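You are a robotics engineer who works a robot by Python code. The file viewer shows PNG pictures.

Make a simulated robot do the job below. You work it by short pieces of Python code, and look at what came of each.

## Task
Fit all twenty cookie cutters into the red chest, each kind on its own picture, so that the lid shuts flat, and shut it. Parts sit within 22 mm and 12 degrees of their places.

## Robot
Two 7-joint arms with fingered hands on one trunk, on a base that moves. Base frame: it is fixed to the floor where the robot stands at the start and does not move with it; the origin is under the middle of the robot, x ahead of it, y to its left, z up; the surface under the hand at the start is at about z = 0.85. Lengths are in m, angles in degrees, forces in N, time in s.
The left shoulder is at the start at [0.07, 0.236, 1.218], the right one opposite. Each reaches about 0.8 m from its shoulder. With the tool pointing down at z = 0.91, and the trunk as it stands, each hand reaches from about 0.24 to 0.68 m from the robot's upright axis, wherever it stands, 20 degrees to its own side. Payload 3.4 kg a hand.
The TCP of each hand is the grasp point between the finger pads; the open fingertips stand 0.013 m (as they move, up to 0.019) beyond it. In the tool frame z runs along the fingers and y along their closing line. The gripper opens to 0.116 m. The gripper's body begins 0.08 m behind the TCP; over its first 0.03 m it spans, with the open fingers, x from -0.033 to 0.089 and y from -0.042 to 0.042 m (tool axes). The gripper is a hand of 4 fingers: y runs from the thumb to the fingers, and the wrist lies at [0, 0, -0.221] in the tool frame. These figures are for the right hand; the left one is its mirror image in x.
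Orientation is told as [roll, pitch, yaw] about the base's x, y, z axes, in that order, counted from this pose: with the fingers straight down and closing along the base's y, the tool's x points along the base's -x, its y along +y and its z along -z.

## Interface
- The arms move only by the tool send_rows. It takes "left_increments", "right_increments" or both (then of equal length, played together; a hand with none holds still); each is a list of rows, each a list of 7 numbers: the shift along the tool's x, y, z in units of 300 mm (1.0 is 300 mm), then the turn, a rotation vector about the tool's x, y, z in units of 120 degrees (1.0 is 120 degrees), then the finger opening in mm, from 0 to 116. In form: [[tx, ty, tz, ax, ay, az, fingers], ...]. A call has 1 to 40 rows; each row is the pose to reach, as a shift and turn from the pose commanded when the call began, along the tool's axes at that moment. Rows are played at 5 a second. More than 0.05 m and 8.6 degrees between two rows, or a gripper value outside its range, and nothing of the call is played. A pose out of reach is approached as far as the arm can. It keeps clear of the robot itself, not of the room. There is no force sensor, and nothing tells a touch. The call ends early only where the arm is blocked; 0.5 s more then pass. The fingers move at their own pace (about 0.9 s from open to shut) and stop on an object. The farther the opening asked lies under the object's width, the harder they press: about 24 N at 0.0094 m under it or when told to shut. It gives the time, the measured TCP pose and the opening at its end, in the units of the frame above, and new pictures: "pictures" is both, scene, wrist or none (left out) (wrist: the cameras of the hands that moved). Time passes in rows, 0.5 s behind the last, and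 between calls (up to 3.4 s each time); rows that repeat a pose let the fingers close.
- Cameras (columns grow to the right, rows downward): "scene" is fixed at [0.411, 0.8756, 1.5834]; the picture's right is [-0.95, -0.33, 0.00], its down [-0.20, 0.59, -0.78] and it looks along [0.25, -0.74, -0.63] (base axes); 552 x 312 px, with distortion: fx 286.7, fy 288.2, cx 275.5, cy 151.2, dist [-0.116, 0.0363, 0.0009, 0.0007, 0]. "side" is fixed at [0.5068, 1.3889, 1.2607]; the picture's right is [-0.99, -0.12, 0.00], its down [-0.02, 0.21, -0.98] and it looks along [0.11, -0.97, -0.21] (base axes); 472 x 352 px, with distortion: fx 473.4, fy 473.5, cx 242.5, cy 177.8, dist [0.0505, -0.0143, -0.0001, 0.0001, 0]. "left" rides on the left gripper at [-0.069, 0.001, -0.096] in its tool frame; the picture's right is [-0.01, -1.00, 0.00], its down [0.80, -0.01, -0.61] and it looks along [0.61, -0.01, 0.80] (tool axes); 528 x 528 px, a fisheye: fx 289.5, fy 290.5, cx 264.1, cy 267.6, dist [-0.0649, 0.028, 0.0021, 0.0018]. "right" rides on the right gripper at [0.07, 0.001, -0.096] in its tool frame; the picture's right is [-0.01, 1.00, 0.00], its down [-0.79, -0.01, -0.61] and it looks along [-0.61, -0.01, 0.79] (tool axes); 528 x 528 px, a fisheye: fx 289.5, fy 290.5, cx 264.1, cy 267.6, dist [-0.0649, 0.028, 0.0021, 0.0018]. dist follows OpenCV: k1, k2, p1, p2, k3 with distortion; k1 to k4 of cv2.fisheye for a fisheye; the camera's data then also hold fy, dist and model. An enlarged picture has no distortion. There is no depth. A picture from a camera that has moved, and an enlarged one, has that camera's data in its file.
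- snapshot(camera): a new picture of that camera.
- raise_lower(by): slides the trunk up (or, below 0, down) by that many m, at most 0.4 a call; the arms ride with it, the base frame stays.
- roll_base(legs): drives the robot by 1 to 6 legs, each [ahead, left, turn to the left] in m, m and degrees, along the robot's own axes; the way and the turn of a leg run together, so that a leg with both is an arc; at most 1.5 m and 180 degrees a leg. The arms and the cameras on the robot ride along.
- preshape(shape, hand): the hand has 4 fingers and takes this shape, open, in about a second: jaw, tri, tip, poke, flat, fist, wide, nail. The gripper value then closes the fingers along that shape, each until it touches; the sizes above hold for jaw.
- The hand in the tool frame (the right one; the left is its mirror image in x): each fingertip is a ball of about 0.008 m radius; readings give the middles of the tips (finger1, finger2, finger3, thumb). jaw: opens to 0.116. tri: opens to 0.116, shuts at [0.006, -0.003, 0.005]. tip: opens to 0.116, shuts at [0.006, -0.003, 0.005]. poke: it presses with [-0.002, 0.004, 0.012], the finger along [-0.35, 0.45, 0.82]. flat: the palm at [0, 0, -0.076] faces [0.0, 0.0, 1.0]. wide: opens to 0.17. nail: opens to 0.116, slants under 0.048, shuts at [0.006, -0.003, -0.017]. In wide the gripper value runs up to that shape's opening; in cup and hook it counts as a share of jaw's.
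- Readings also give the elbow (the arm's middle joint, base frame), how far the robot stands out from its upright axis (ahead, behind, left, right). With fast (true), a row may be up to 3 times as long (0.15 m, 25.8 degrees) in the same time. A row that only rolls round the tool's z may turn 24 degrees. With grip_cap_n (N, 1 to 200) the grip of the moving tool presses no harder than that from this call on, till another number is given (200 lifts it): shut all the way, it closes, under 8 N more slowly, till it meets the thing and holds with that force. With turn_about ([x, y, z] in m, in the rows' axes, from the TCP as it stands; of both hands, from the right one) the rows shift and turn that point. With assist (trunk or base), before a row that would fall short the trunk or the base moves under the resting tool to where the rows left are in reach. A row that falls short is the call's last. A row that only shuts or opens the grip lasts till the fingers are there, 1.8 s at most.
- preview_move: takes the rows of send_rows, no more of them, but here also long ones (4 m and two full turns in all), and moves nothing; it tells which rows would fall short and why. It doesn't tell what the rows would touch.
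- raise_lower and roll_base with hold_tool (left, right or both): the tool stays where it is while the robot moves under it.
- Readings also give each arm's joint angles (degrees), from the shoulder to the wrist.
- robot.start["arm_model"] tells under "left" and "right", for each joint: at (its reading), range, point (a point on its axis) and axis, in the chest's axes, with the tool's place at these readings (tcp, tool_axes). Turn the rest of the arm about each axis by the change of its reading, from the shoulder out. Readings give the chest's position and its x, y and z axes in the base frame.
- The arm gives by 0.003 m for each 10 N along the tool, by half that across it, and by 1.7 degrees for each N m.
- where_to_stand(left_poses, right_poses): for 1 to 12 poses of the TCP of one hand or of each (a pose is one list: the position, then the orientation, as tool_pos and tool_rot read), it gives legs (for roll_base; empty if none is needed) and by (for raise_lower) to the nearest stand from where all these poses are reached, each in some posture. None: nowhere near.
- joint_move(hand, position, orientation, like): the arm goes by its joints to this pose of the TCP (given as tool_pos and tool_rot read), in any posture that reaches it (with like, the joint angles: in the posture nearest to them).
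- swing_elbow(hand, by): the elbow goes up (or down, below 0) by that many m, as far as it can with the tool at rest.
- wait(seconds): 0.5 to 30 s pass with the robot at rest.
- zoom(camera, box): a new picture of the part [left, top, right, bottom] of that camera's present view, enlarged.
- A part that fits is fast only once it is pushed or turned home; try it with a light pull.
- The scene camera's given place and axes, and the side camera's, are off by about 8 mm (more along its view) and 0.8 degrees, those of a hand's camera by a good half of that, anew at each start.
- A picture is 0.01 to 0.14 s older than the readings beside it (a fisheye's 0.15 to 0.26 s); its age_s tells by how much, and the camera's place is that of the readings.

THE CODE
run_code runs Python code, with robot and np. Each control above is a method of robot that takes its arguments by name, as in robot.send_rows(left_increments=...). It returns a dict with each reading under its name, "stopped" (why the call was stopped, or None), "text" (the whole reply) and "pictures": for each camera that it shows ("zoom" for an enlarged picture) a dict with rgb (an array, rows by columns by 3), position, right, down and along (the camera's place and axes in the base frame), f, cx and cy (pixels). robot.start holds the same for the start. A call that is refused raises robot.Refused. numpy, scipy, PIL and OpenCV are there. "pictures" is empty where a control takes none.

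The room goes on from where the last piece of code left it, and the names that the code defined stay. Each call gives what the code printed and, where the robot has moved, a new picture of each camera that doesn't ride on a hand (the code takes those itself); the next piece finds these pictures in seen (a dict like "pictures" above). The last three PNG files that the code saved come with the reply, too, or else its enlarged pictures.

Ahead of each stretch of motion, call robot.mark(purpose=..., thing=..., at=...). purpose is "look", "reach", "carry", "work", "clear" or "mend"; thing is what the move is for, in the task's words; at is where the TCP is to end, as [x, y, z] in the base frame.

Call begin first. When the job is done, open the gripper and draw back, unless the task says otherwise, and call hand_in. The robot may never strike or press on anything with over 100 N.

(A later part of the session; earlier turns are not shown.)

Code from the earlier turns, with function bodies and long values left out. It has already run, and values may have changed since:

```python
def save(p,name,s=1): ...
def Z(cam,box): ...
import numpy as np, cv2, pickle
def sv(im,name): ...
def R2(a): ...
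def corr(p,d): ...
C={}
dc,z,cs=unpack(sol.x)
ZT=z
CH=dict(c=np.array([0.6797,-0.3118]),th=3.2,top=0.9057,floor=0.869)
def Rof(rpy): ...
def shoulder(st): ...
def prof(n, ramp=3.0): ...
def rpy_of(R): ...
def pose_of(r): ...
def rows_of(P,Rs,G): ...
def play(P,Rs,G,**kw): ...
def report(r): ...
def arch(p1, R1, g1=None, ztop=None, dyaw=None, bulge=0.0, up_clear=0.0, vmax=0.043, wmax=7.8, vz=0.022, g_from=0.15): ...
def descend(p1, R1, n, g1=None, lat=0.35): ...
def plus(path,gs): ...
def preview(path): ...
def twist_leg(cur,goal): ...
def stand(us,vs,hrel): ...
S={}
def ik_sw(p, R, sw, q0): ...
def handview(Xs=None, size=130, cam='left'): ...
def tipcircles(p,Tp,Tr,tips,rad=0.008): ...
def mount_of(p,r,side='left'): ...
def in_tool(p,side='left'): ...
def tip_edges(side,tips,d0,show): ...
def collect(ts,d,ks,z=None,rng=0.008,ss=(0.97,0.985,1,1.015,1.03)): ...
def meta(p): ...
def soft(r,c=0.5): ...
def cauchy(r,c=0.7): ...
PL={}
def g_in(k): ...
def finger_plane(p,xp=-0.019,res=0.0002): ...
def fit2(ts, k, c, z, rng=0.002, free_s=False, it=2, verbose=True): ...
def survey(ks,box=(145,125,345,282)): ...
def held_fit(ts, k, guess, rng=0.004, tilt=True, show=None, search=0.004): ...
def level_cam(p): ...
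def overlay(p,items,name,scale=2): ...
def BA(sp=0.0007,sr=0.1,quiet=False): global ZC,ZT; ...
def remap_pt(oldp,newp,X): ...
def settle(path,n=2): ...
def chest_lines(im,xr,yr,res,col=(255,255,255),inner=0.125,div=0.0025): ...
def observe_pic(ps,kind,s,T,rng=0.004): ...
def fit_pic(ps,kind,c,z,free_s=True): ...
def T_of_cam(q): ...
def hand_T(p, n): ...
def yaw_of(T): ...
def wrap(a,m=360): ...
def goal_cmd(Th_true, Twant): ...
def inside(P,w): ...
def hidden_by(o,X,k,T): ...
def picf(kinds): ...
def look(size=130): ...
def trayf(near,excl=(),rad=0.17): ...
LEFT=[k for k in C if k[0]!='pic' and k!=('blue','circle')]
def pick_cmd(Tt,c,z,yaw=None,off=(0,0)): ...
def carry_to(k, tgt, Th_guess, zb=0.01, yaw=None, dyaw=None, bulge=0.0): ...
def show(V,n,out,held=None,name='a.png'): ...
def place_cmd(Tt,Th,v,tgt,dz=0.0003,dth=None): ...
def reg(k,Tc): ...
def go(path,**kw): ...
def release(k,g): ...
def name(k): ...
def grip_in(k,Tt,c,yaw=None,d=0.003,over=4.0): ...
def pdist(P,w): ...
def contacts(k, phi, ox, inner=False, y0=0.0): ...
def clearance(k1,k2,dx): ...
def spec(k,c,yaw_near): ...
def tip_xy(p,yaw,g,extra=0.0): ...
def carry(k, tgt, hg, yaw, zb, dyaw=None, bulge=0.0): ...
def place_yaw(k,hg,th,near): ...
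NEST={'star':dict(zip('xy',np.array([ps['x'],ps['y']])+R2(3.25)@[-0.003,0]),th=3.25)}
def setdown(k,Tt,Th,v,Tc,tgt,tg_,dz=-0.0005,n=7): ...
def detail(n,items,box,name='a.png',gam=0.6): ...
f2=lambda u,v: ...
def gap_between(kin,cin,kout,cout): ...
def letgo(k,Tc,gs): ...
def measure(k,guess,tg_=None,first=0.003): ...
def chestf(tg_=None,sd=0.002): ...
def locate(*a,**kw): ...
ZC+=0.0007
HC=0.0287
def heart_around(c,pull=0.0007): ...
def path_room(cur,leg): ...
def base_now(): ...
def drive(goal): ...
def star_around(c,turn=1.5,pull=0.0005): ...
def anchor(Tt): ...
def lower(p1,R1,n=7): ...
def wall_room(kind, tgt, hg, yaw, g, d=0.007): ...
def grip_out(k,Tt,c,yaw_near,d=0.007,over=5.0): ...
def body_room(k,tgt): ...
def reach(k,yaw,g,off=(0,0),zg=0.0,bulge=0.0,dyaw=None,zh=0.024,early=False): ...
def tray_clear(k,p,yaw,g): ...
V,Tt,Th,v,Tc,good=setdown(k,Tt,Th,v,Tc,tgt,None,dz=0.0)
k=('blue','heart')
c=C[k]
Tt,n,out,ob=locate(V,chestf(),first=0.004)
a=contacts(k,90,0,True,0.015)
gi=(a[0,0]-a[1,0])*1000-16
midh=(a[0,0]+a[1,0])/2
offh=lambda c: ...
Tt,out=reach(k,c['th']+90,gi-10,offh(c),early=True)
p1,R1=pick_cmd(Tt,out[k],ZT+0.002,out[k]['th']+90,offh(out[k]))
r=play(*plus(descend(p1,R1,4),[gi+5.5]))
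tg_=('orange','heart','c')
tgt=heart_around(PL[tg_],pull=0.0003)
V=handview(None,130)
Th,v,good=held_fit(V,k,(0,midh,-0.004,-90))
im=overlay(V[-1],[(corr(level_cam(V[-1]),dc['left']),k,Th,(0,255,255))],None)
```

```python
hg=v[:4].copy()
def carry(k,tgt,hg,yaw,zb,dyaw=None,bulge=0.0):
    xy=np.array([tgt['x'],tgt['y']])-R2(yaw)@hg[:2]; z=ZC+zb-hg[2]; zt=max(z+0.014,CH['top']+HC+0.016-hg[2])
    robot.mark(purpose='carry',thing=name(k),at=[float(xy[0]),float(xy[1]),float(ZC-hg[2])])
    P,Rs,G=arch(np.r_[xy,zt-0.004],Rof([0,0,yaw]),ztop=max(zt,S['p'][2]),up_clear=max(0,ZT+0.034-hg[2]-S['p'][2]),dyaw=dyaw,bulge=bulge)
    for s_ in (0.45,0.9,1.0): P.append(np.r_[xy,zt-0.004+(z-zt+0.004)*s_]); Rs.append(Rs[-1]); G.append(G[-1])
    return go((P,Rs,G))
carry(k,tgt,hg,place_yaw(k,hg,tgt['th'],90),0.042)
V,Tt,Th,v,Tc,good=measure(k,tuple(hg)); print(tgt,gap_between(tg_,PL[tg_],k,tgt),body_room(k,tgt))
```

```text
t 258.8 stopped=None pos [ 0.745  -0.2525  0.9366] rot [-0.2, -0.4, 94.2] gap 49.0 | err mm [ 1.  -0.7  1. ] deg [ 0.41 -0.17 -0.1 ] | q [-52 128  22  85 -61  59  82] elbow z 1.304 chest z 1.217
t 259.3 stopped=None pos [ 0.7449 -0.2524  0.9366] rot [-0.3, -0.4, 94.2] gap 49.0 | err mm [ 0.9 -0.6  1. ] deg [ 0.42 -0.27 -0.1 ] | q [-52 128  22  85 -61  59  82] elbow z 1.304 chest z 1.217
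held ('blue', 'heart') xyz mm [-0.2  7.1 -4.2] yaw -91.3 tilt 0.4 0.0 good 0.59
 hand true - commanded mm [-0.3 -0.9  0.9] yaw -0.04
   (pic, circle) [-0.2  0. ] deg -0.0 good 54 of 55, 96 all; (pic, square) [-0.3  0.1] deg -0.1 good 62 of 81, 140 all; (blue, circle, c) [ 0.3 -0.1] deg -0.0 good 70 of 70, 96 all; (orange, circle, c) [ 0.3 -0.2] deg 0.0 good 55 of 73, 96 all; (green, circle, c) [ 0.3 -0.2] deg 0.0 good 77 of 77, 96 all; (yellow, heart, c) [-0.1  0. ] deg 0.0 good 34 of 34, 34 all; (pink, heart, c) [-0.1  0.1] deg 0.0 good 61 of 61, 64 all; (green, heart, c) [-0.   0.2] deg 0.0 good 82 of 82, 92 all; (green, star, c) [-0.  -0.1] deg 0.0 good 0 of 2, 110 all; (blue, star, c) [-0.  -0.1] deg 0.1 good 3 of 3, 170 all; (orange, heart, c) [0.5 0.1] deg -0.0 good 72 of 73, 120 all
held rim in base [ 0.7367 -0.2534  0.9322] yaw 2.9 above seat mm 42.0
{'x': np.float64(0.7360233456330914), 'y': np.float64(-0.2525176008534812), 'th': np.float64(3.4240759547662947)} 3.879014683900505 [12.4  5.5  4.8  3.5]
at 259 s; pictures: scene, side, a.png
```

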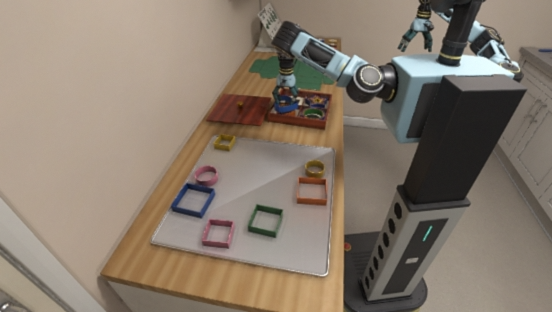

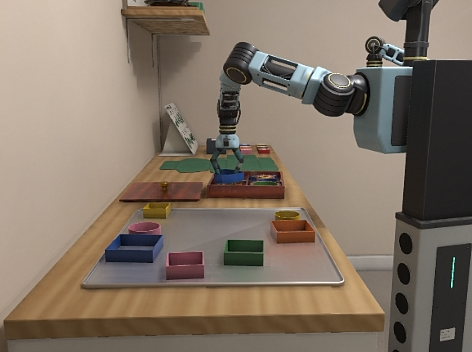

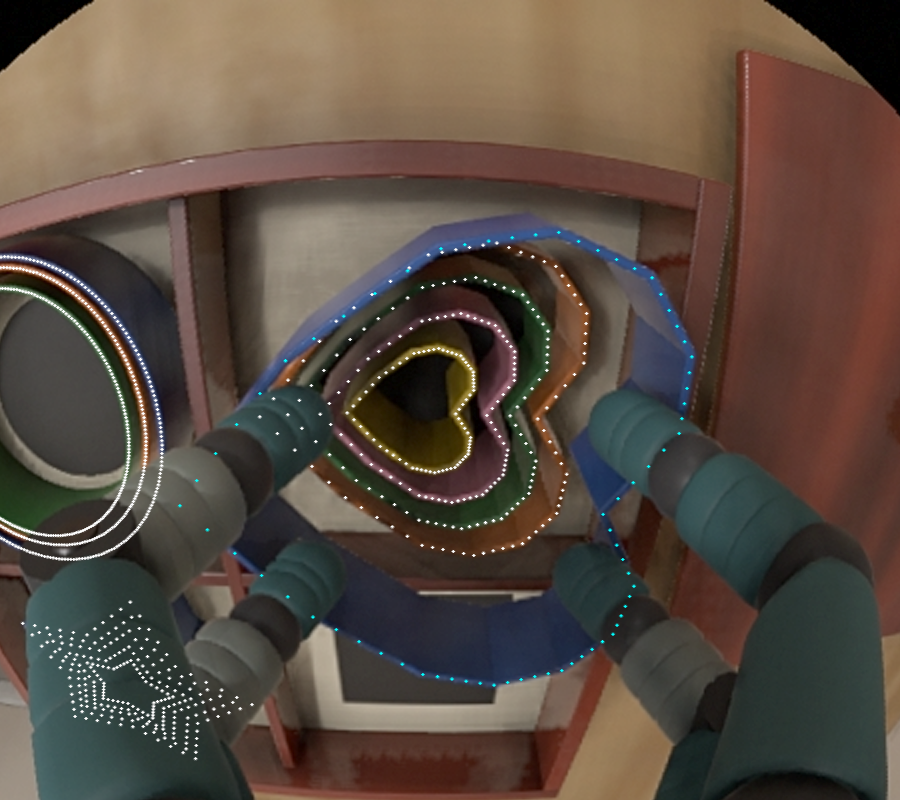

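```python
tgt['x']+=0.0003
V,Tt,Th,v,Tc,good=setdown(k,Tt,Th,v,Tc,tgt,None,dz=0.0134+v[2],n=6)
assert Tc[2,3]-ZC<0.012 and np.hypot(Tc[0,3]-tgt['x'],Tc[1,3]-tgt['y'])<0.003
reg(k,Tc); robot.mark(purpose='clear',thing=name(k),at=[float(a) for a in S['p']+[0,0,0.03]])
play([S['p']],[S['R']],[38.0])
V=look(); Tt,n,out,ob=locate(V,chestf(k+('c',),0.003),first=0.003); show(V,n,out,name='b.png'); PL[k+('c',)].update(out[k+('c',)],new=False)
```

```text
move mm [ -0.2   1.  -32.8] turn 0.5
t 260.7 stopped=None pos [ 0.7437 -0.2504  0.9046] rot [-0.3, -0.4, 94.7] gap 49.0 | err mm [-0.1  0.4  1.8] deg [ 0.42 -0.27 -0.09] | q [-57 128  22  84 -61  55  82] elbow z 1.291 chest z 1.217
t 261.2 stopped=None pos [ 0.7437 -0.2504  0.9045] rot [-0.3, -0.4, 94.7] gap 49.0 | err mm [-0.1  0.4  1.7] deg [ 0.42 -0.27 -0.09] | q [-57 128  22  84 -61  55  82] elbow z 1.291 chest z 1.217
held ('blue', 'heart') xyz mm [-0.3  7.  -4.2] yaw -91.1 tilt 0.1 0.0 good 0.64
 hand true - commanded mm [-1.1  0.   2.1] yaw -0.05
   (pic, circle) [-0.2  0.2] deg -0.0 good 37 of 40, 96 all; (pic, square) [-0.4  0.3] deg -0.0 good 86 of 93, 140 all; (blue, circle, c) [ 0.2 -0.2] deg -0.0 good 58 of 60, 96 all; (orange, circle, c) [ 0.1 -0.2] deg -0.0 good 46 of 63, 96 all; (green, circle, c) [ 0.3 -0.2] deg -0.0 good 64 of 64, 96 all; (yellow, heart, c) [-0.  -0.1] deg -0.0 good 34 of 34, 34 all; (pink, heart, c) [ 0.  -0.1] deg -0.0 good 64 of 64, 64 all; (green, heart, c) [0.2 0.1] deg -0.0 good 43 of 49, 92 all; (green, star, c) [-0.  0.] deg -0.0 good 1 of 3, 110 all; (orange, star, c) [ 0.1 -0.1] deg 0.0 good 4 of 8, 140 all; (blue, star, c) [-0.1 -0.4] deg 0.3 good 14 of 18, 170 all; (orange, heart, c) [0.5 0.1] deg -0.0 good 41 of 41, 120 all
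held rim in base [ 0.7358 -0.2516  0.9006] yaw 3.6 above seat mm 10.3
off target mm [-0.6  0.9] deg 0.2
t 262.2 stopped=None pos [ 0.7432 -0.2507  0.9031] rot [-0.2, -0.4, 94.7] gap 30.1 | err mm [-0.6  0.1  0.3] deg [ 0.42 -0.17 -0.09] | q [-58 128  23  84 -61  55  82] elbow z 1.290 chest z 1.217
t 262.8 stopped=None pos [ 0.7433 -0.2517  0.9048] rot [-0.3, -0.3, 94.7] gap 39.4 | err mm [-0.5 -0.9  2. ] deg [ 0.32 -0.27 -0.09] | q [-57 128  22  84 -61  55  82] elbow z 1.290 chest z 1.217
 hand true - commanded mm [-1.8 -0.5  1.5] yaw -0.06
   (pic, circle) [-0.1  0.1] deg -0.0 good 40 of 41, 96 all; (pic, square) [-0.6  0.3] deg 0.0 good 91 of 100, 140 all; (blue, circle, c) [ 0.4 -0.3] deg -0.0 good 62 of 62, 96 all; (orange, circle, c) [ 0.3 -0.3] deg -0.0 good 47 of 63, 96 all; (green, circle, c) [ 0.4 -0.3] deg 0.0 good 66 of 67, 96 all; (yellow, heart, c) [-0.1  0. ] deg 0.0 good 34 of 34, 34 all; (pink, heart, c) [-0.7 -0.1] deg 0.1 good 3 of 42, 64 all; (green, heart, c) [0.4 1.1] deg -0.1 good 43 of 65, 92 all; (green, star, c) [-0.1 -0. ] deg 0.0 good 5 of 8, 110 all; (orange, star, c) [ 0.1 -0.1] deg -0.0 good 6 of 10, 140 all; (blue, star, c) [-0.2 -0.4] deg 0.3 good 16 of 21, 170 all; (orange, heart, c) [ 1.1 -0.7] deg -0.0 good 63 of 74, 120 all; (blue, heart, c) [-0.5 -0.8] deg 0.4 good 102 of 107, 148 all
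at 263 s; pictures: scene, side, a.png, b.png
```

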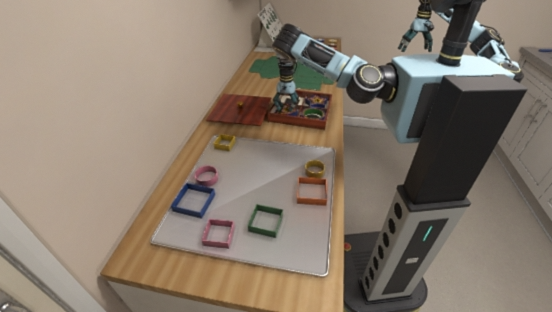

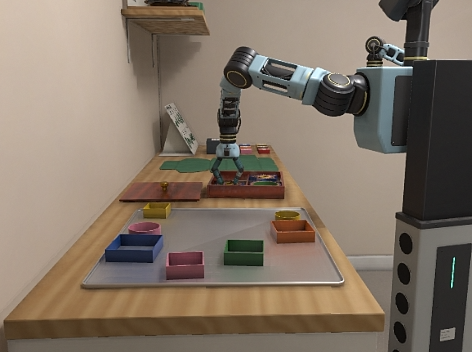

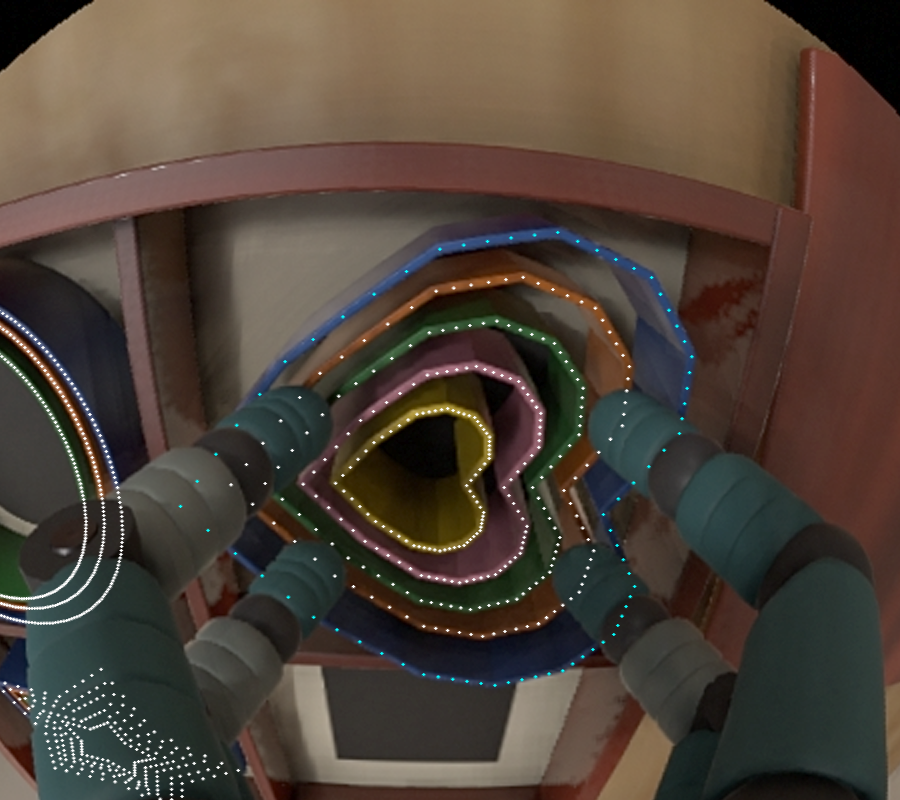

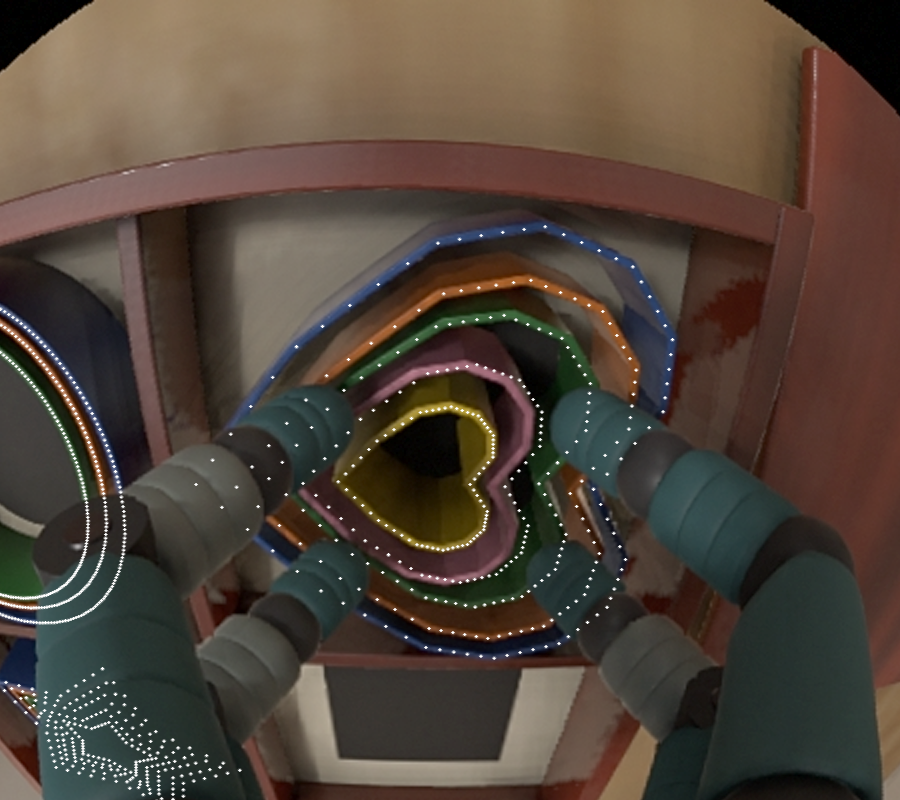

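```python
for kk in ('pink','green','orange'): PL[kk,'heart','c']['new']=True
k=('pink','circle'); print(g_in(k))
Tt,out=reach(k,93.4,g_in(k)-11)
zc=Z('scene',[262,84,340,130]); save(zc,'b.png',2)
```

```text
32.57732646561097
t 267.1 stopped=None pos [0.8911 0.2524 0.9085] rot [-0.1, -0.2, 93.0] gap 22.4 | err mm [ 2.3 -0.2  1.1] deg [ 0.21 -0.09 -0.4 ] | q [ 36 114 -97  62 -36  56  -1] elbow z 1.280 chest z 1.216
t 267.6 stopped=None pos [0.8911 0.2523 0.9084] rot [-0.1, -0.3, 93.0] gap 22.4 | err mm [ 2.3 -0.3  1. ] deg [ 0.31 -0.08 -0.4 ] | q [ 35 114 -97  62 -36  56  -1] elbow z 1.283 chest z 1.216
 hand true - commanded mm [ 0.1 -0.8  0.6] yaw -0.28
   (blue, square) [ 0. -0.] deg 0.0 good 111 of 111, 204 all; (pink, circle) [-0.   0.2] deg -0.0 good 59 of 61, 96 all
[[-0.0187, 0.0188, 0.0048], [0.0188, 0.019, 0.0048], [0.0189, -0.0195, 0.005], [-0.0187, -0.0184, 0.0043]]
at 268 s; pictures: scene, side, a.png, b.png
```

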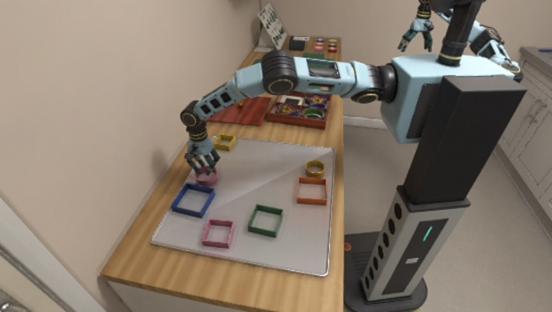

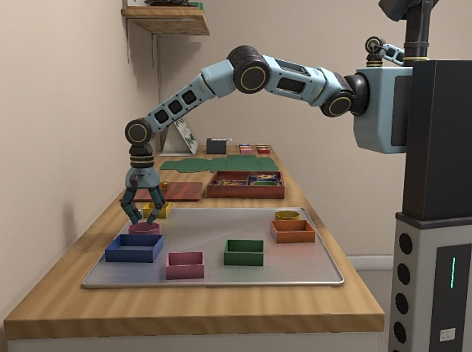

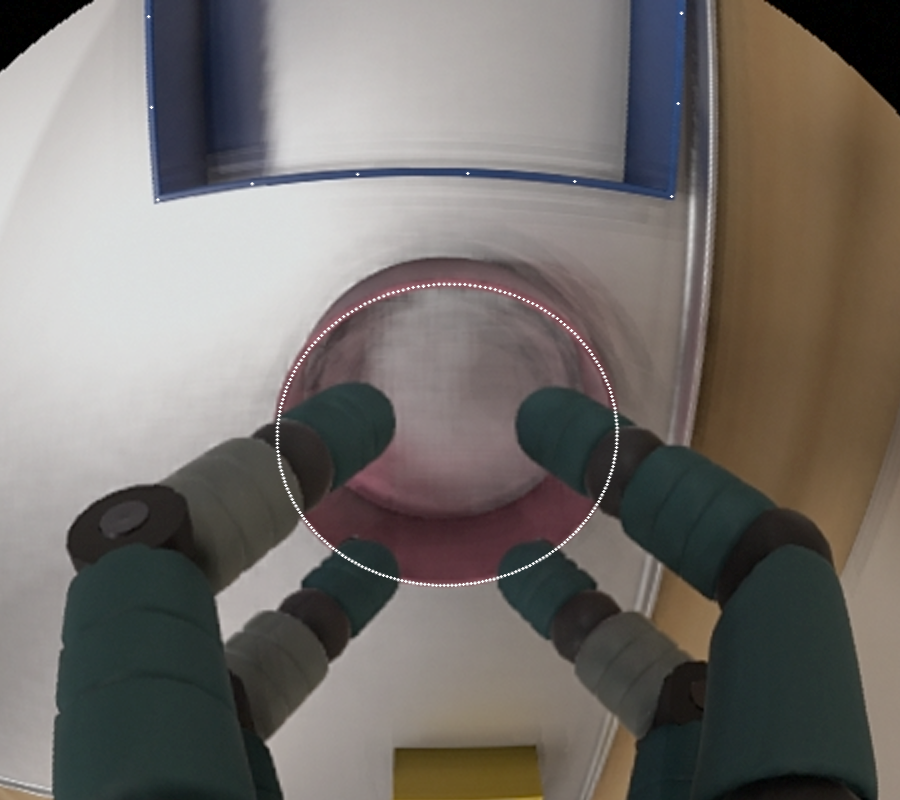

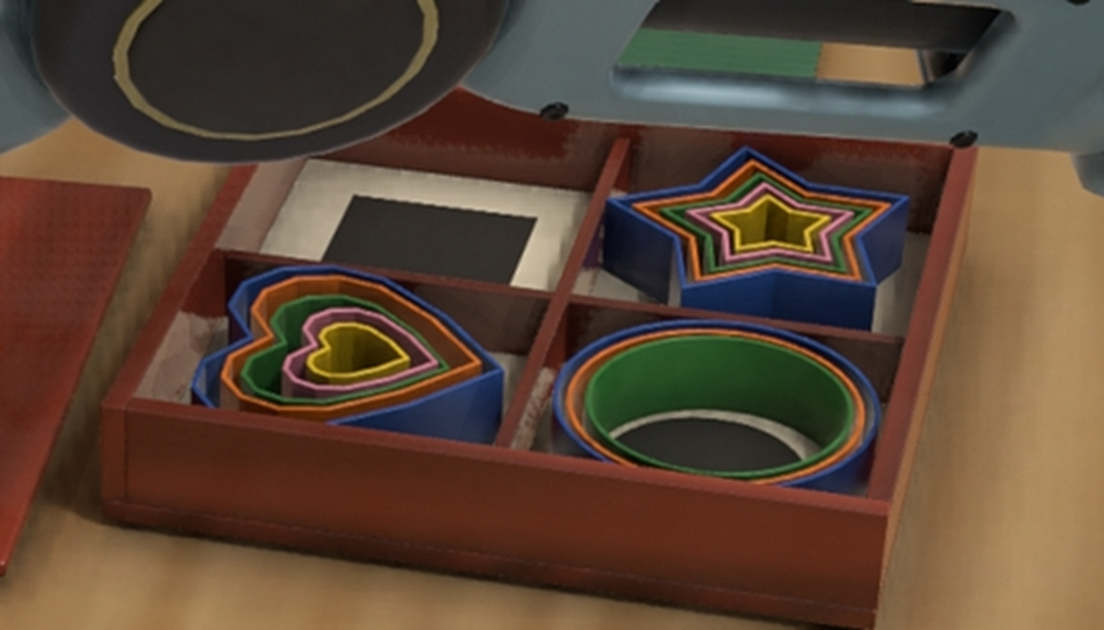

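```python
def lift_check(k,guess,tgt):
    robot.mark(purpose='carry',thing=name(k),at=[tgt['x'],tgt['y'],ZC+0.005])
    go(descend(S['p']+[0,0,0.02],S['R'],3))
    V=handview(None,130); Th,v,good=held_fit(V,k,guess)
    im=overlay(V[-1],[(corr(level_cam(V[-1]),dc['left']),k,Th,(0,255,255))],None); sv(im[0:800,100:1000],'a.png'); return v,good
grip_in(k,Tt,out[k],d=0.0025,over=4.0)
tg_=('green','circle','c')
v,good=lift_check(k,(0,0,-0.005,0),PL[tg_])
save(Z('side',[115,170,195,240]),'b.png',2)
```

```text
t 269.6 stopped=None pos [0.891  0.2527 0.8868] rot [-0.3, -0.4, 93.1] gap 34.0 | err mm [ 2.3 -0.9  1.5] deg [ 0.42 -0.28 -0.3 ] | q [  36  110 -100   60  -34   54   -2] elbow z 1.270 chest z 1.216
expected 32.6 [[-0.0184, 0.0232, 0.0032], [0.0194, 0.0232, 0.0043], [0.0187, -0.023, 0.0033], [-0.0176, -0.0248, 0.0038]]
t 270.9 stopped=None pos [0.8907 0.253  0.9051] rot [-0.2, -0.3, 93.2] gap 32.6 | err mm [ 2.  -0.6 -0.2] deg [ 0.31 -0.18 -0.2 ] | q [ 35 113 -97  61 -36  55  -2] elbow z 1.278 chest z 1.216
held ('pink', 'circle') xyz mm [ 0.2  0.1 -4.4] yaw 0.0 tilt -0.1 -0.5 good 0.46
at 271 s; pictures: scene, side, a.png, b.png
```

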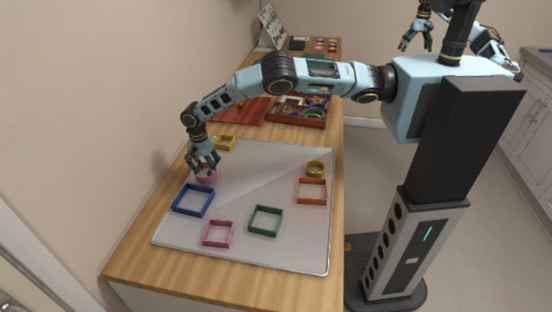

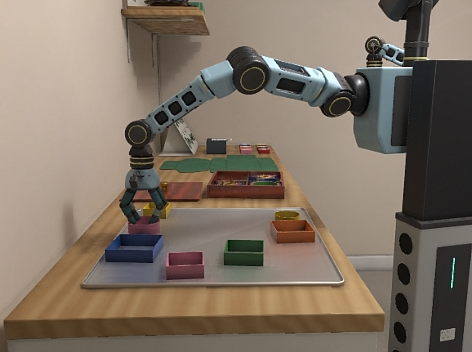

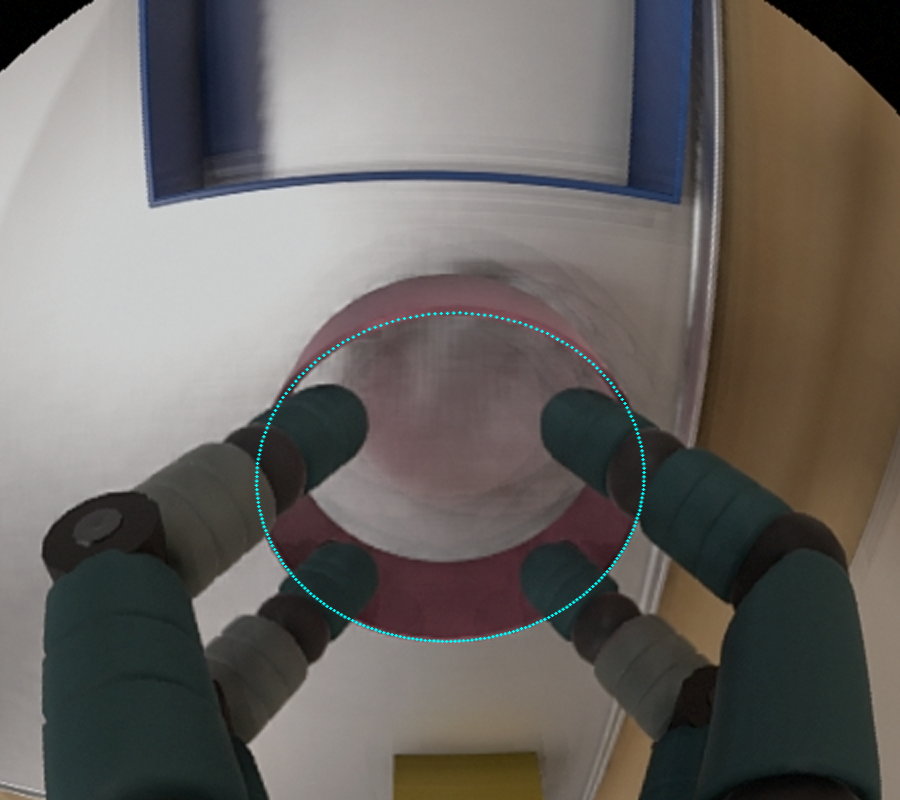

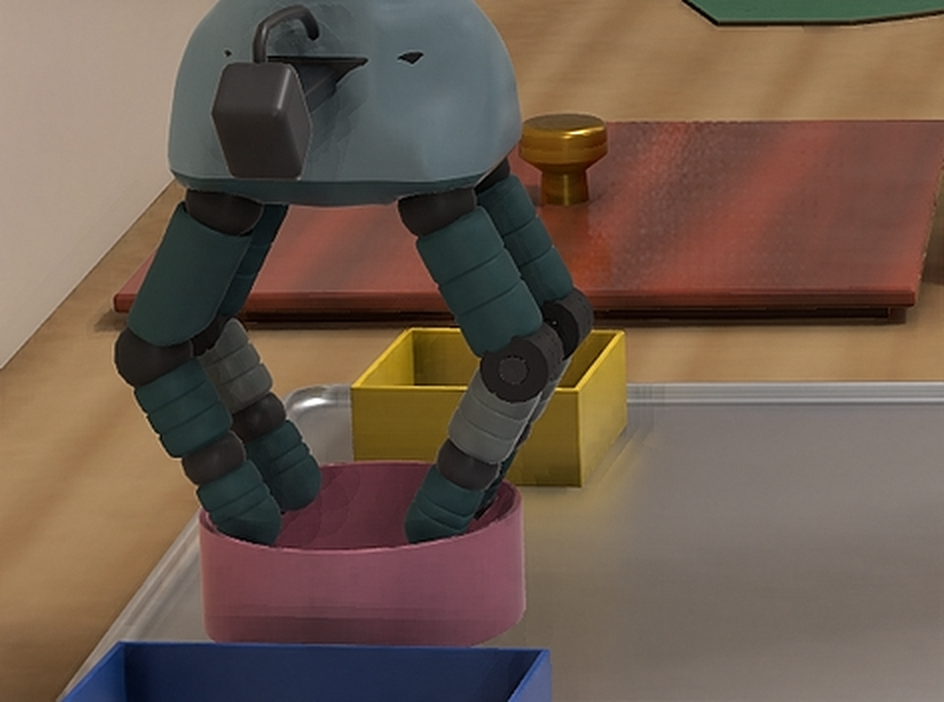

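```python
hg=v[:4].copy(); hg[2]-=0.001
carry(k,PL[tg_],hg,93.4,0.038)
V,Tt,Th,v,Tc,good=measure(k,tuple(hg),tg_)
```

```text
t 276.8 stopped=None pos [ 0.6065 -0.2569  0.9339] rot [0.0, 0.2, 93.3] gap 34.9 | err mm [-0.6  0.2  0.3] deg [-0.2  -0.01 -0.1 ] | q [-45 135  21 110 -67  51 107] elbow z 1.339 chest z 1.217
t 277.4 stopped=None pos [ 0.6063 -0.2569  0.9338] rot [0.0, 0.2, 93.3] gap 34.6 | err mm [-0.8  0.2  0.2] deg [-0.2  -0.01 -0.1 ] | q [-46 135  21 110 -67  51 107] elbow z 1.339 chest z 1.217
held ('pink', 'circle') xyz mm [ 0.4 -0.4 -6.5] yaw 0.0 tilt 0.1 0.8 good 0.58
 hand true - commanded mm [-0.5 -0.1 -0.9] yaw -0.10
   (pic, circle) [-0.4  0.1] deg 0.0 good 40 of 41, 96 all; (pic, square) [-0.1 -0. ] deg 0.0 good 3 of 7, 140 all; (blue, circle, c) [ 0.5 -0.3] deg 0.0 good 46 of 46, 96 all; (orange, circle, c) [ 0.6 -0.3] deg 0.0 good 46 of 46, 96 all; (green, circle, c) [ 0.6 -0.3] deg -0.0 good 38 of 38, 96 all; (yellow, star, c) [-0.3 -0. ] deg -0.0 good 43 of 50, 50 all; (pink, star, c) [-0.6  0.4] deg -0.1 good 74 of 80, 80 all; (yellow, heart, c) [0.2 0.1] deg 0.0 good 34 of 34, 34 all; (pink, heart, c) [-3. -0.] deg -1.2 good 61 of 61, 64 all; (green, heart, c) [1.  2.1] deg -2.3 good 77 of 79, 92 all; (green, star, c) [-0.5  0.4] deg -0.2 good 83 of 92, 110 all; (orange, star, c) [-0.4  0. ] deg -0.1 good 104 of 140, 140 all; (blue, star, c) [ 1.3 -1. ] deg -0.2 good 131 of 165, 170 all; (orange, heart, c) [ 0.2 -2.1] deg 0.7 good 75 of 83, 120 all; (blue, heart, c) [0.3 0.5] deg 0.1 good 93 of 100, 148 all
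held rim in base [ 0.6069 -0.2567  0.9262] yaw 93.3 above seat mm 36.0
at 277 s; pictures: scene, side, a.png
```

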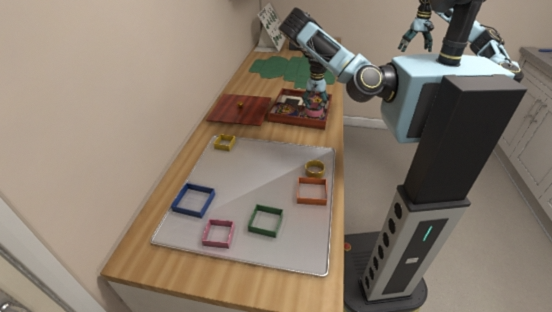

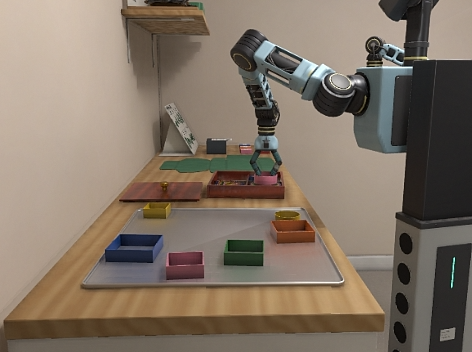

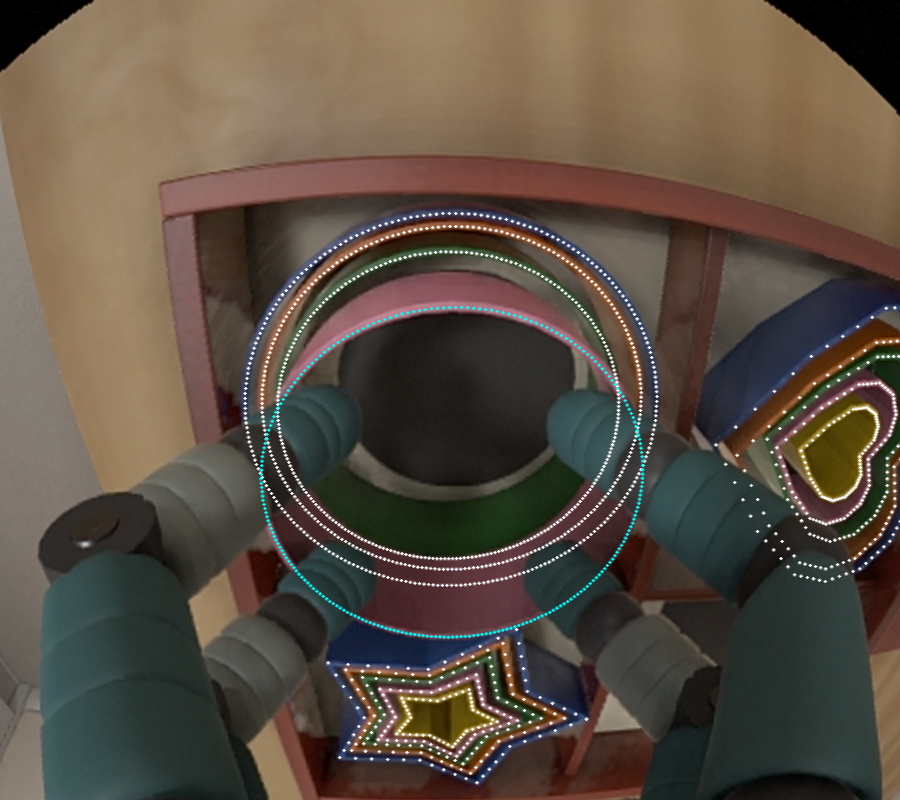

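```python
for col in ('blue','orange','green'): PL[col,'circle','c']['x']+=0.0005; PL[col,'circle','c']['y']-=0.0002
V,Tt,Th,v,Tc,good=setdown(k,Tt,Th,v,Tc,PL[tg_],None,dz=0.0003)
assert abs(Tc[2,3]-ZC)<0.0025
letgo(k,Tc,[27])
```

```text
move mm [  0.6  -0.1 -35.7] turn 0
t 279.2 stopped=None pos [ 0.6073 -0.2567  0.899 ] rot [0.0, 0.1, 93.3] gap 34.5 | err mm [-0.3  0.5  1. ] deg [-0.1  -0.01 -0.1 ] | q [-51 137  20 108 -69  46 108] elbow z 1.326 chest z 1.217
t 279.7 stopped=None pos [ 0.6073 -0.2569  0.8989] rot [0.0, 0.2, 93.3] gap 34.5 | err mm [-0.3  0.3  0.9] deg [-0.2  -0.01 -0.1 ] | q [-51 137  20 108 -69  46 108] elbow z 1.326 chest z 1.217
held ('pink', 'circle') xyz mm [ 0.5 -0.6 -6.5] yaw -0.0 tilt -0.1 0.6 good 0.60
 hand true - commanded mm [ 0.  -0.3  1.1] yaw -0.08
   (pic, circle) [-0.3  0. ] deg -0.0 good 27 of 28, 96 all; (pic, square) [-0.2  0. ] deg -0.1 good 6 of 17, 140 all; (blue, circle, c) [ 0.2 -0.2] deg 0.0 good 68 of 68, 96 all; (orange, circle, c) [ 0.3 -0.2] deg -0.0 good 63 of 64, 96 all; (green, circle, c) [ 0.2 -0.3] deg 0.0 good 52 of 53, 96 all; (yellow, star, c) [-0.2  0.1] deg -0.1 good 44 of 50, 50 all; (pink, star, c) [-0.4  0.4] deg -0.1 good 69 of 74, 80 all; (yellow, heart, c) [0.2 0.2] deg 0.0 good 33 of 34, 34 all; (pink, heart, c) [-3.   0.2] deg -1.0 good 44 of 48, 64 all; (green, heart, c) [1.  2.1] deg -2.2 good 55 of 65, 92 all; (green, star, c) [-0.3  0.2] deg -0.2 good 74 of 82, 110 all; (orange, star, c) [-0.2  0.1] deg -0.0 good 103 of 139, 140 all; (blue, star, c) [ 1.2 -0.8] deg -0.2 good 130 of 167, 170 all; (orange, heart, c) [ 0.4 -2. ] deg 0.4 good 58 of 61, 120 all; (blue, heart, c) [0.3 0.3] deg -0.0 good 69 of 72, 148 all
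held rim in base [ 0.6082 -0.257   0.8926] yaw 93.3 above seat mm 2.4
off target mm [0.7 0.1] deg 0
t 280.8 stopped=None pos [ 0.6073 -0.2569  0.899 ] rot [0.0, 0.2, 93.3] gap 28.3 | err mm [-0.3  0.3  1. ] deg [-0.2  -0.01 -0.1 ] | q [-51 137  20 108 -69  46 108] elbow z 1.326 chest z 1.217
 hand true - commanded mm [ 0.1 -0.5  1.1] yaw -0.12
   (pic, circle) [-0.2 -0. ] deg -0.0 good 18 of 20, 96 all; (pic, square) [-0.  0.] deg -0.0 good 1 of 5, 140 all; (blue, circle, c) [ 0.3 -0.4] deg 0.0 good 65 of 65, 96 all; (orange, circle, c) [ 0.4 -0.3] deg 0.0 good 60 of 61, 96 all; (green, circle, c) [ 0.3 -0.4] deg -0.0 good 61 of 61, 96 all; (yellow, star, c) [-0.2  0. ] deg -0.2 good 44 of 50, 50 all; (pink, star, c) [-0.5  0.5] deg -0.1 good 59 of 68, 80 all; (yellow, heart, c) [ 0.2 -0. ] deg -0.0 good 34 of 34, 34 all; (pink, heart, c) [-3.  -0.1] deg -1.0 good 55 of 56, 64 all; (green, heart, c) [1.2 1.9] deg -2.3 good 76 of 78, 92 all; (green, star, c) [-0.3  0.1] deg -0.2 good 71 of 80, 110 all; (orange, star, c) [-0.2  0.1] deg -0.0 good 99 of 139, 140 all; (blue, star, c) [ 1.2 -0.8] deg -0.2 good 133 of 168, 170 all; (orange, heart, c) [ 0.5 -2.3] deg 0.3 good 60 of 65, 120 all; (blue, heart, c) [0.4 0.1] deg -0.0 good 70 of 78, 148 all; (pink, circle, c) [ 0.  -0.5] deg -0.0 good 59 of 59, 96 all
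rests at 0.6082 -0.2576 -0.0
at 281 s; pictures: scene, side, a.png, b.png
```

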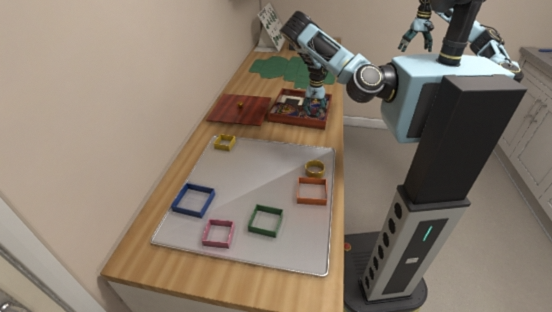

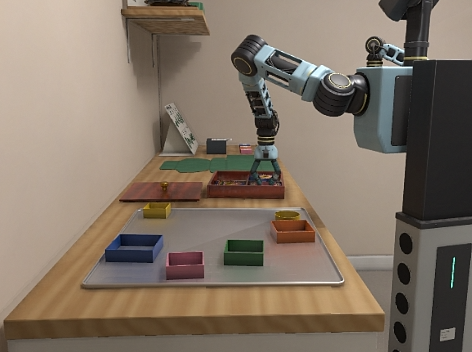

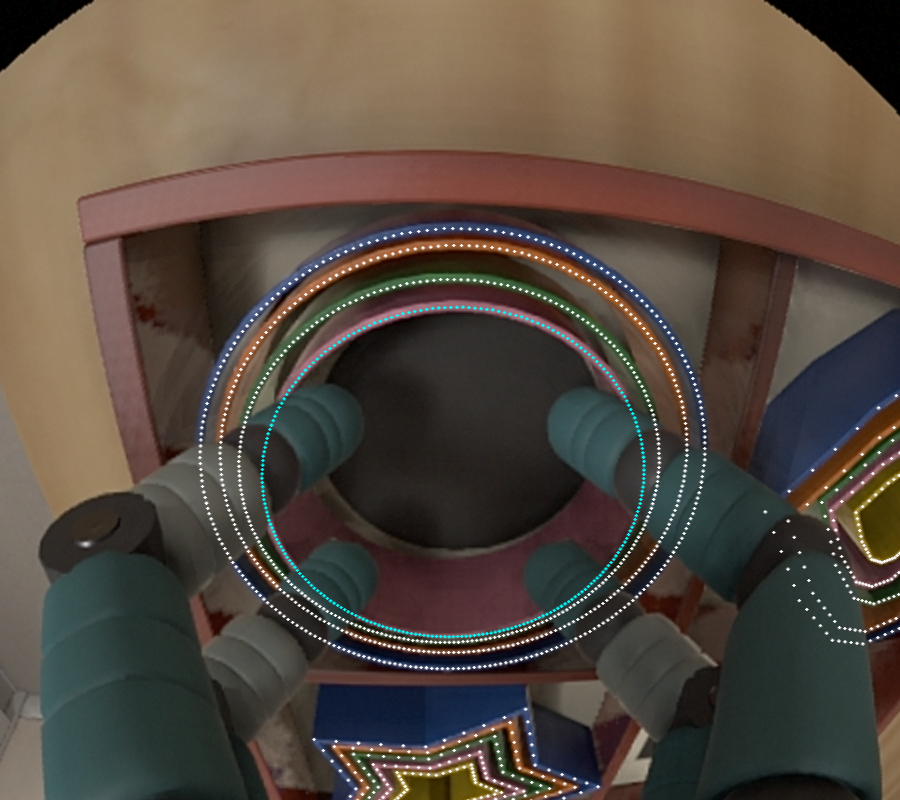

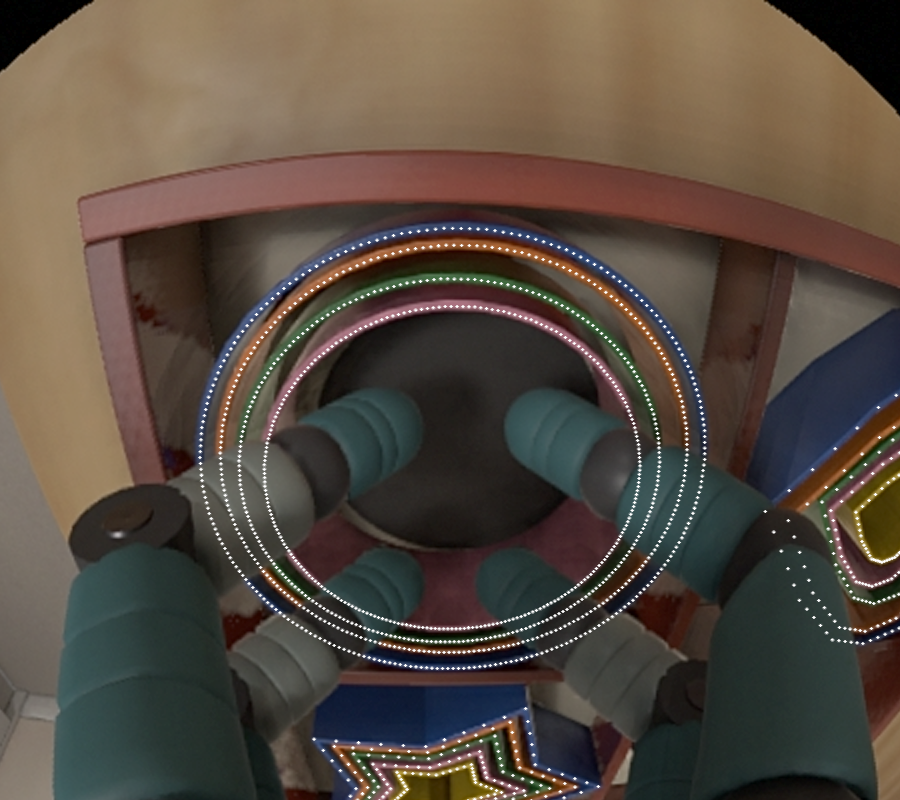

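```python
import inspect, time
for k,v in C.items():
    if k[1] in('square','circle'): print(k,{a:(round(float(b),4) if np.isscalar(b) else b) for a,b in v.items()})
print(NEST); print(CH)
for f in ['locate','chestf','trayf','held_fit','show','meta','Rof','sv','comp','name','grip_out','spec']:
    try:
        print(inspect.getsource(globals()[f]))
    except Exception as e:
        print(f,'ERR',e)
print(S['r']['text'])
```

```text
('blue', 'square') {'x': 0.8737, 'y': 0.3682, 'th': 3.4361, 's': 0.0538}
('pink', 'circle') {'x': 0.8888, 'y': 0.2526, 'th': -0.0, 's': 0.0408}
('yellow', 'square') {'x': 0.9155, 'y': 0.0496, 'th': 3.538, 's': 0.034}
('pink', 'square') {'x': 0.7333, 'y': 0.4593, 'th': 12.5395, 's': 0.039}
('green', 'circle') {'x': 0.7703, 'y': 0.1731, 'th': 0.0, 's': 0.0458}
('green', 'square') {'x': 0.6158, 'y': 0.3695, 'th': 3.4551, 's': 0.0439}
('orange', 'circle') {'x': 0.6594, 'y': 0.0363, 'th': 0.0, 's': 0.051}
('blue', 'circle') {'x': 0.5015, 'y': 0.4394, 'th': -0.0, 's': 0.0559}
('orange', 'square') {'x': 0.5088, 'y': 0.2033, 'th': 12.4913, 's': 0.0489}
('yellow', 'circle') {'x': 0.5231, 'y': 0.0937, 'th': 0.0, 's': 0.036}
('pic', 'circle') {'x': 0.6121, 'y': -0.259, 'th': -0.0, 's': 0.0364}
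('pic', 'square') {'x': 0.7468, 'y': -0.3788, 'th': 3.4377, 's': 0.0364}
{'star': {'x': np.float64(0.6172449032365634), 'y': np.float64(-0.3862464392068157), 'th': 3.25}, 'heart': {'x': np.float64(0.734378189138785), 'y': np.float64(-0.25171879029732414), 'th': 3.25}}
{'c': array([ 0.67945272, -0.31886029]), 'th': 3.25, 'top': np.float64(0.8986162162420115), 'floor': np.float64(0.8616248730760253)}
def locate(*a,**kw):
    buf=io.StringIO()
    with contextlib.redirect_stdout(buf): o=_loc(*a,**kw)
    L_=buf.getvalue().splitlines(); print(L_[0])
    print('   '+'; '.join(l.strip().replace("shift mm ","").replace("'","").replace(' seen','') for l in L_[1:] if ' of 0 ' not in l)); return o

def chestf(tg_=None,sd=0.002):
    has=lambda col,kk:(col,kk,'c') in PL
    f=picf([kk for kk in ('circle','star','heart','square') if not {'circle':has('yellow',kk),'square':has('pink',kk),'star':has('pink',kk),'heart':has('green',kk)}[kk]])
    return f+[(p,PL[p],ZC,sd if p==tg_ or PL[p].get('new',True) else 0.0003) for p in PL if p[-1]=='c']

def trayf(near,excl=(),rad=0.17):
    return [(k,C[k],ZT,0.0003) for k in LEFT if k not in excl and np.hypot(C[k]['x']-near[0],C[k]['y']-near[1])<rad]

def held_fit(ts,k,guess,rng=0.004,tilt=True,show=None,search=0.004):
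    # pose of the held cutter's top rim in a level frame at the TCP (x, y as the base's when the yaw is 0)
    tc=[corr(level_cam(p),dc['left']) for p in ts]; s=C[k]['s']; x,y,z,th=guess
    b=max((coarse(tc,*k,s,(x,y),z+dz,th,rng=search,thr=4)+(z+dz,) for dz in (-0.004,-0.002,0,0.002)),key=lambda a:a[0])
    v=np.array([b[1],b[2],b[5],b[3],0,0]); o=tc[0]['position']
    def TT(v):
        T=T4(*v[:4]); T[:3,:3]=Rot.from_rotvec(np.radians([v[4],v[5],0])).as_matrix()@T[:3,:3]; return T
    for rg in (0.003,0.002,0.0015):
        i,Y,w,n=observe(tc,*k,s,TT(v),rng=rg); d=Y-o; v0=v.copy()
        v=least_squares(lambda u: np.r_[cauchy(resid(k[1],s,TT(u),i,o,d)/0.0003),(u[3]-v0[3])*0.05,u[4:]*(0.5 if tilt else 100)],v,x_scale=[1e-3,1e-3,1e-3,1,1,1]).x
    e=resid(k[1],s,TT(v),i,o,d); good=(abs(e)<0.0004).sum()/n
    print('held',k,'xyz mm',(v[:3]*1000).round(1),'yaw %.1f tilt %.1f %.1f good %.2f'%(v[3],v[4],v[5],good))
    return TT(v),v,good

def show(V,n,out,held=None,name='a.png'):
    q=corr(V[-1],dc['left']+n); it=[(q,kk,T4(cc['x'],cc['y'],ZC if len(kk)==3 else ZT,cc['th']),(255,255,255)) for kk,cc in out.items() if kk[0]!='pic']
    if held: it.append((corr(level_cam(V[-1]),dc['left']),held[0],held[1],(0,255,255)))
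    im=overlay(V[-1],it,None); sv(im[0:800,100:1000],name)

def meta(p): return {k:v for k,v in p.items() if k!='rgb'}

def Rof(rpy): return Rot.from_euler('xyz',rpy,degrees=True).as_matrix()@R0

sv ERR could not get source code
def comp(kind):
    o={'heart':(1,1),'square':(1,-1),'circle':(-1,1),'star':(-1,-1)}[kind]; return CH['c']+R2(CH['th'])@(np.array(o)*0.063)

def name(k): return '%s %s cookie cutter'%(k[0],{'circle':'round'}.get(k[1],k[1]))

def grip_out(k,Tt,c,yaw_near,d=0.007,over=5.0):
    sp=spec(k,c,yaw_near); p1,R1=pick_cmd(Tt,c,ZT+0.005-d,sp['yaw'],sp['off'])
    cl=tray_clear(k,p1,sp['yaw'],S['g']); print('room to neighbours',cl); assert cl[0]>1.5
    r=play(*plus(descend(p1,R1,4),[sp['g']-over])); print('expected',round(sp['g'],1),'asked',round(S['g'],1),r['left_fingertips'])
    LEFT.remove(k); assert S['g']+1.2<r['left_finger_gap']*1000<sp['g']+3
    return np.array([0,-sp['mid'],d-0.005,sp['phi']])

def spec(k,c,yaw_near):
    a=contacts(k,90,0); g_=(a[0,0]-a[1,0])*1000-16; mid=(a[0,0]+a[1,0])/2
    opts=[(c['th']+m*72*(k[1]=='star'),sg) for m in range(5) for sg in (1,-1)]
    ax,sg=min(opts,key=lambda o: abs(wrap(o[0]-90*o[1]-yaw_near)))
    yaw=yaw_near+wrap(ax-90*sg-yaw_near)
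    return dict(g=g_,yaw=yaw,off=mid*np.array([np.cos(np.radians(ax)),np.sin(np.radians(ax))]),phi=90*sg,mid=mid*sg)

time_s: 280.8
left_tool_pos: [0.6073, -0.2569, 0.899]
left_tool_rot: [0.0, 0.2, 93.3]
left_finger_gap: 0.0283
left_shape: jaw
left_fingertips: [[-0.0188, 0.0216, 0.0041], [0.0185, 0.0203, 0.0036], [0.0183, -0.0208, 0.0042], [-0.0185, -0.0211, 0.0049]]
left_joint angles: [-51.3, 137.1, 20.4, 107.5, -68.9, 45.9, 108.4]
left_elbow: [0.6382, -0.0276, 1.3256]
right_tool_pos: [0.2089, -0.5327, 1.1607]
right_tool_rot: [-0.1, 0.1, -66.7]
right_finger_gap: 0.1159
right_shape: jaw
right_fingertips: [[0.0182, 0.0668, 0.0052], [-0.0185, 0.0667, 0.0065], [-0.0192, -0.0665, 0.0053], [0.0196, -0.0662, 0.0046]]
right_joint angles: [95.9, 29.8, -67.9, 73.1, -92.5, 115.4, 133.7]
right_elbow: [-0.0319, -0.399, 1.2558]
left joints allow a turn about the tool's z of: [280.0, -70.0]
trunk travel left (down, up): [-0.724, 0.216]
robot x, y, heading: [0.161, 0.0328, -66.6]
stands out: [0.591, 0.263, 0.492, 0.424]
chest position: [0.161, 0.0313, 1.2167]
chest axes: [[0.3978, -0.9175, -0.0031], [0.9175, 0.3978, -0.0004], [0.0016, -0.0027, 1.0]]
at 281 s; pictures: none, as the robot has not moved
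```

```python
p=robot.snapshot(camera='scene')['pictures']['scene']; save(p,'a.png',2)
p=robot.snapshot(camera='side')['pictures']['side']; save(p,'b.png',2)
k=('blue','square'); c=C[k]; print(g_in(k))
for bl in (0,-0.04,-0.07):
    P,Rs,G=arch([c['x'],c['y'],ZT+0.024],Rof([0,0,93.4]),g1=63,ztop=0.934,up_clear=max(0,0.922-S['p'][2]),bulge=bl)
    print(bl,len(P),np.round(P[len(P)//2],3), robot.preview_move(left_increments=rows_of(P,Rs,G))['text'])
print(PL.keys())
```

```text
71.56968140194755
0 23 [0.737 0.047 0.934] every row is in reach
left fingertips at the last pose, as now bent (base frame): [[0.854, 0.385, 0.904], [0.857, 0.348, 0.904], [0.898, 0.35, 0.904], [0.896, 0.388, 0.904]]
-0.04 23 [0.774 0.032 0.934] every row is in reach
left fingertips at the last pose, as now bent (base frame): [[0.854, 0.385, 0.904], [0.857, 0.348, 0.904], [0.898, 0.35, 0.904], [0.896, 0.388, 0.904]]
-0.07 23 [0.802 0.021 0.934] every row is in reach
left fingertips at the last pose, as now bent (base frame): [[0.854, 0.385, 0.904], [0.857, 0.348, 0.904], [0.898, 0.35, 0.904], [0.896, 0.388, 0.904]]
dict_keys([('blue', 'circle', 't0'), ('blue', 'circle', 'c'), ('orange', 'circle', 'c'), ('green', 'circle', 'c'), ('yellow', 'star', 'c'), ('pink', 'star', 'c'), ('yellow', 'heart', 'c'), ('pink', 'heart', 'c'), ('green', 'heart', 'c'), ('green', 'star', 'c'), ('orange', 'star', 'c'), ('blue', 'star', 'c'), ('orange', 'heart', 'c'), ('blue', 'heart', 'c'), ('pink', 'circle', 'c')])
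at 281 s; pictures: scene, side, a.png, b.png
```

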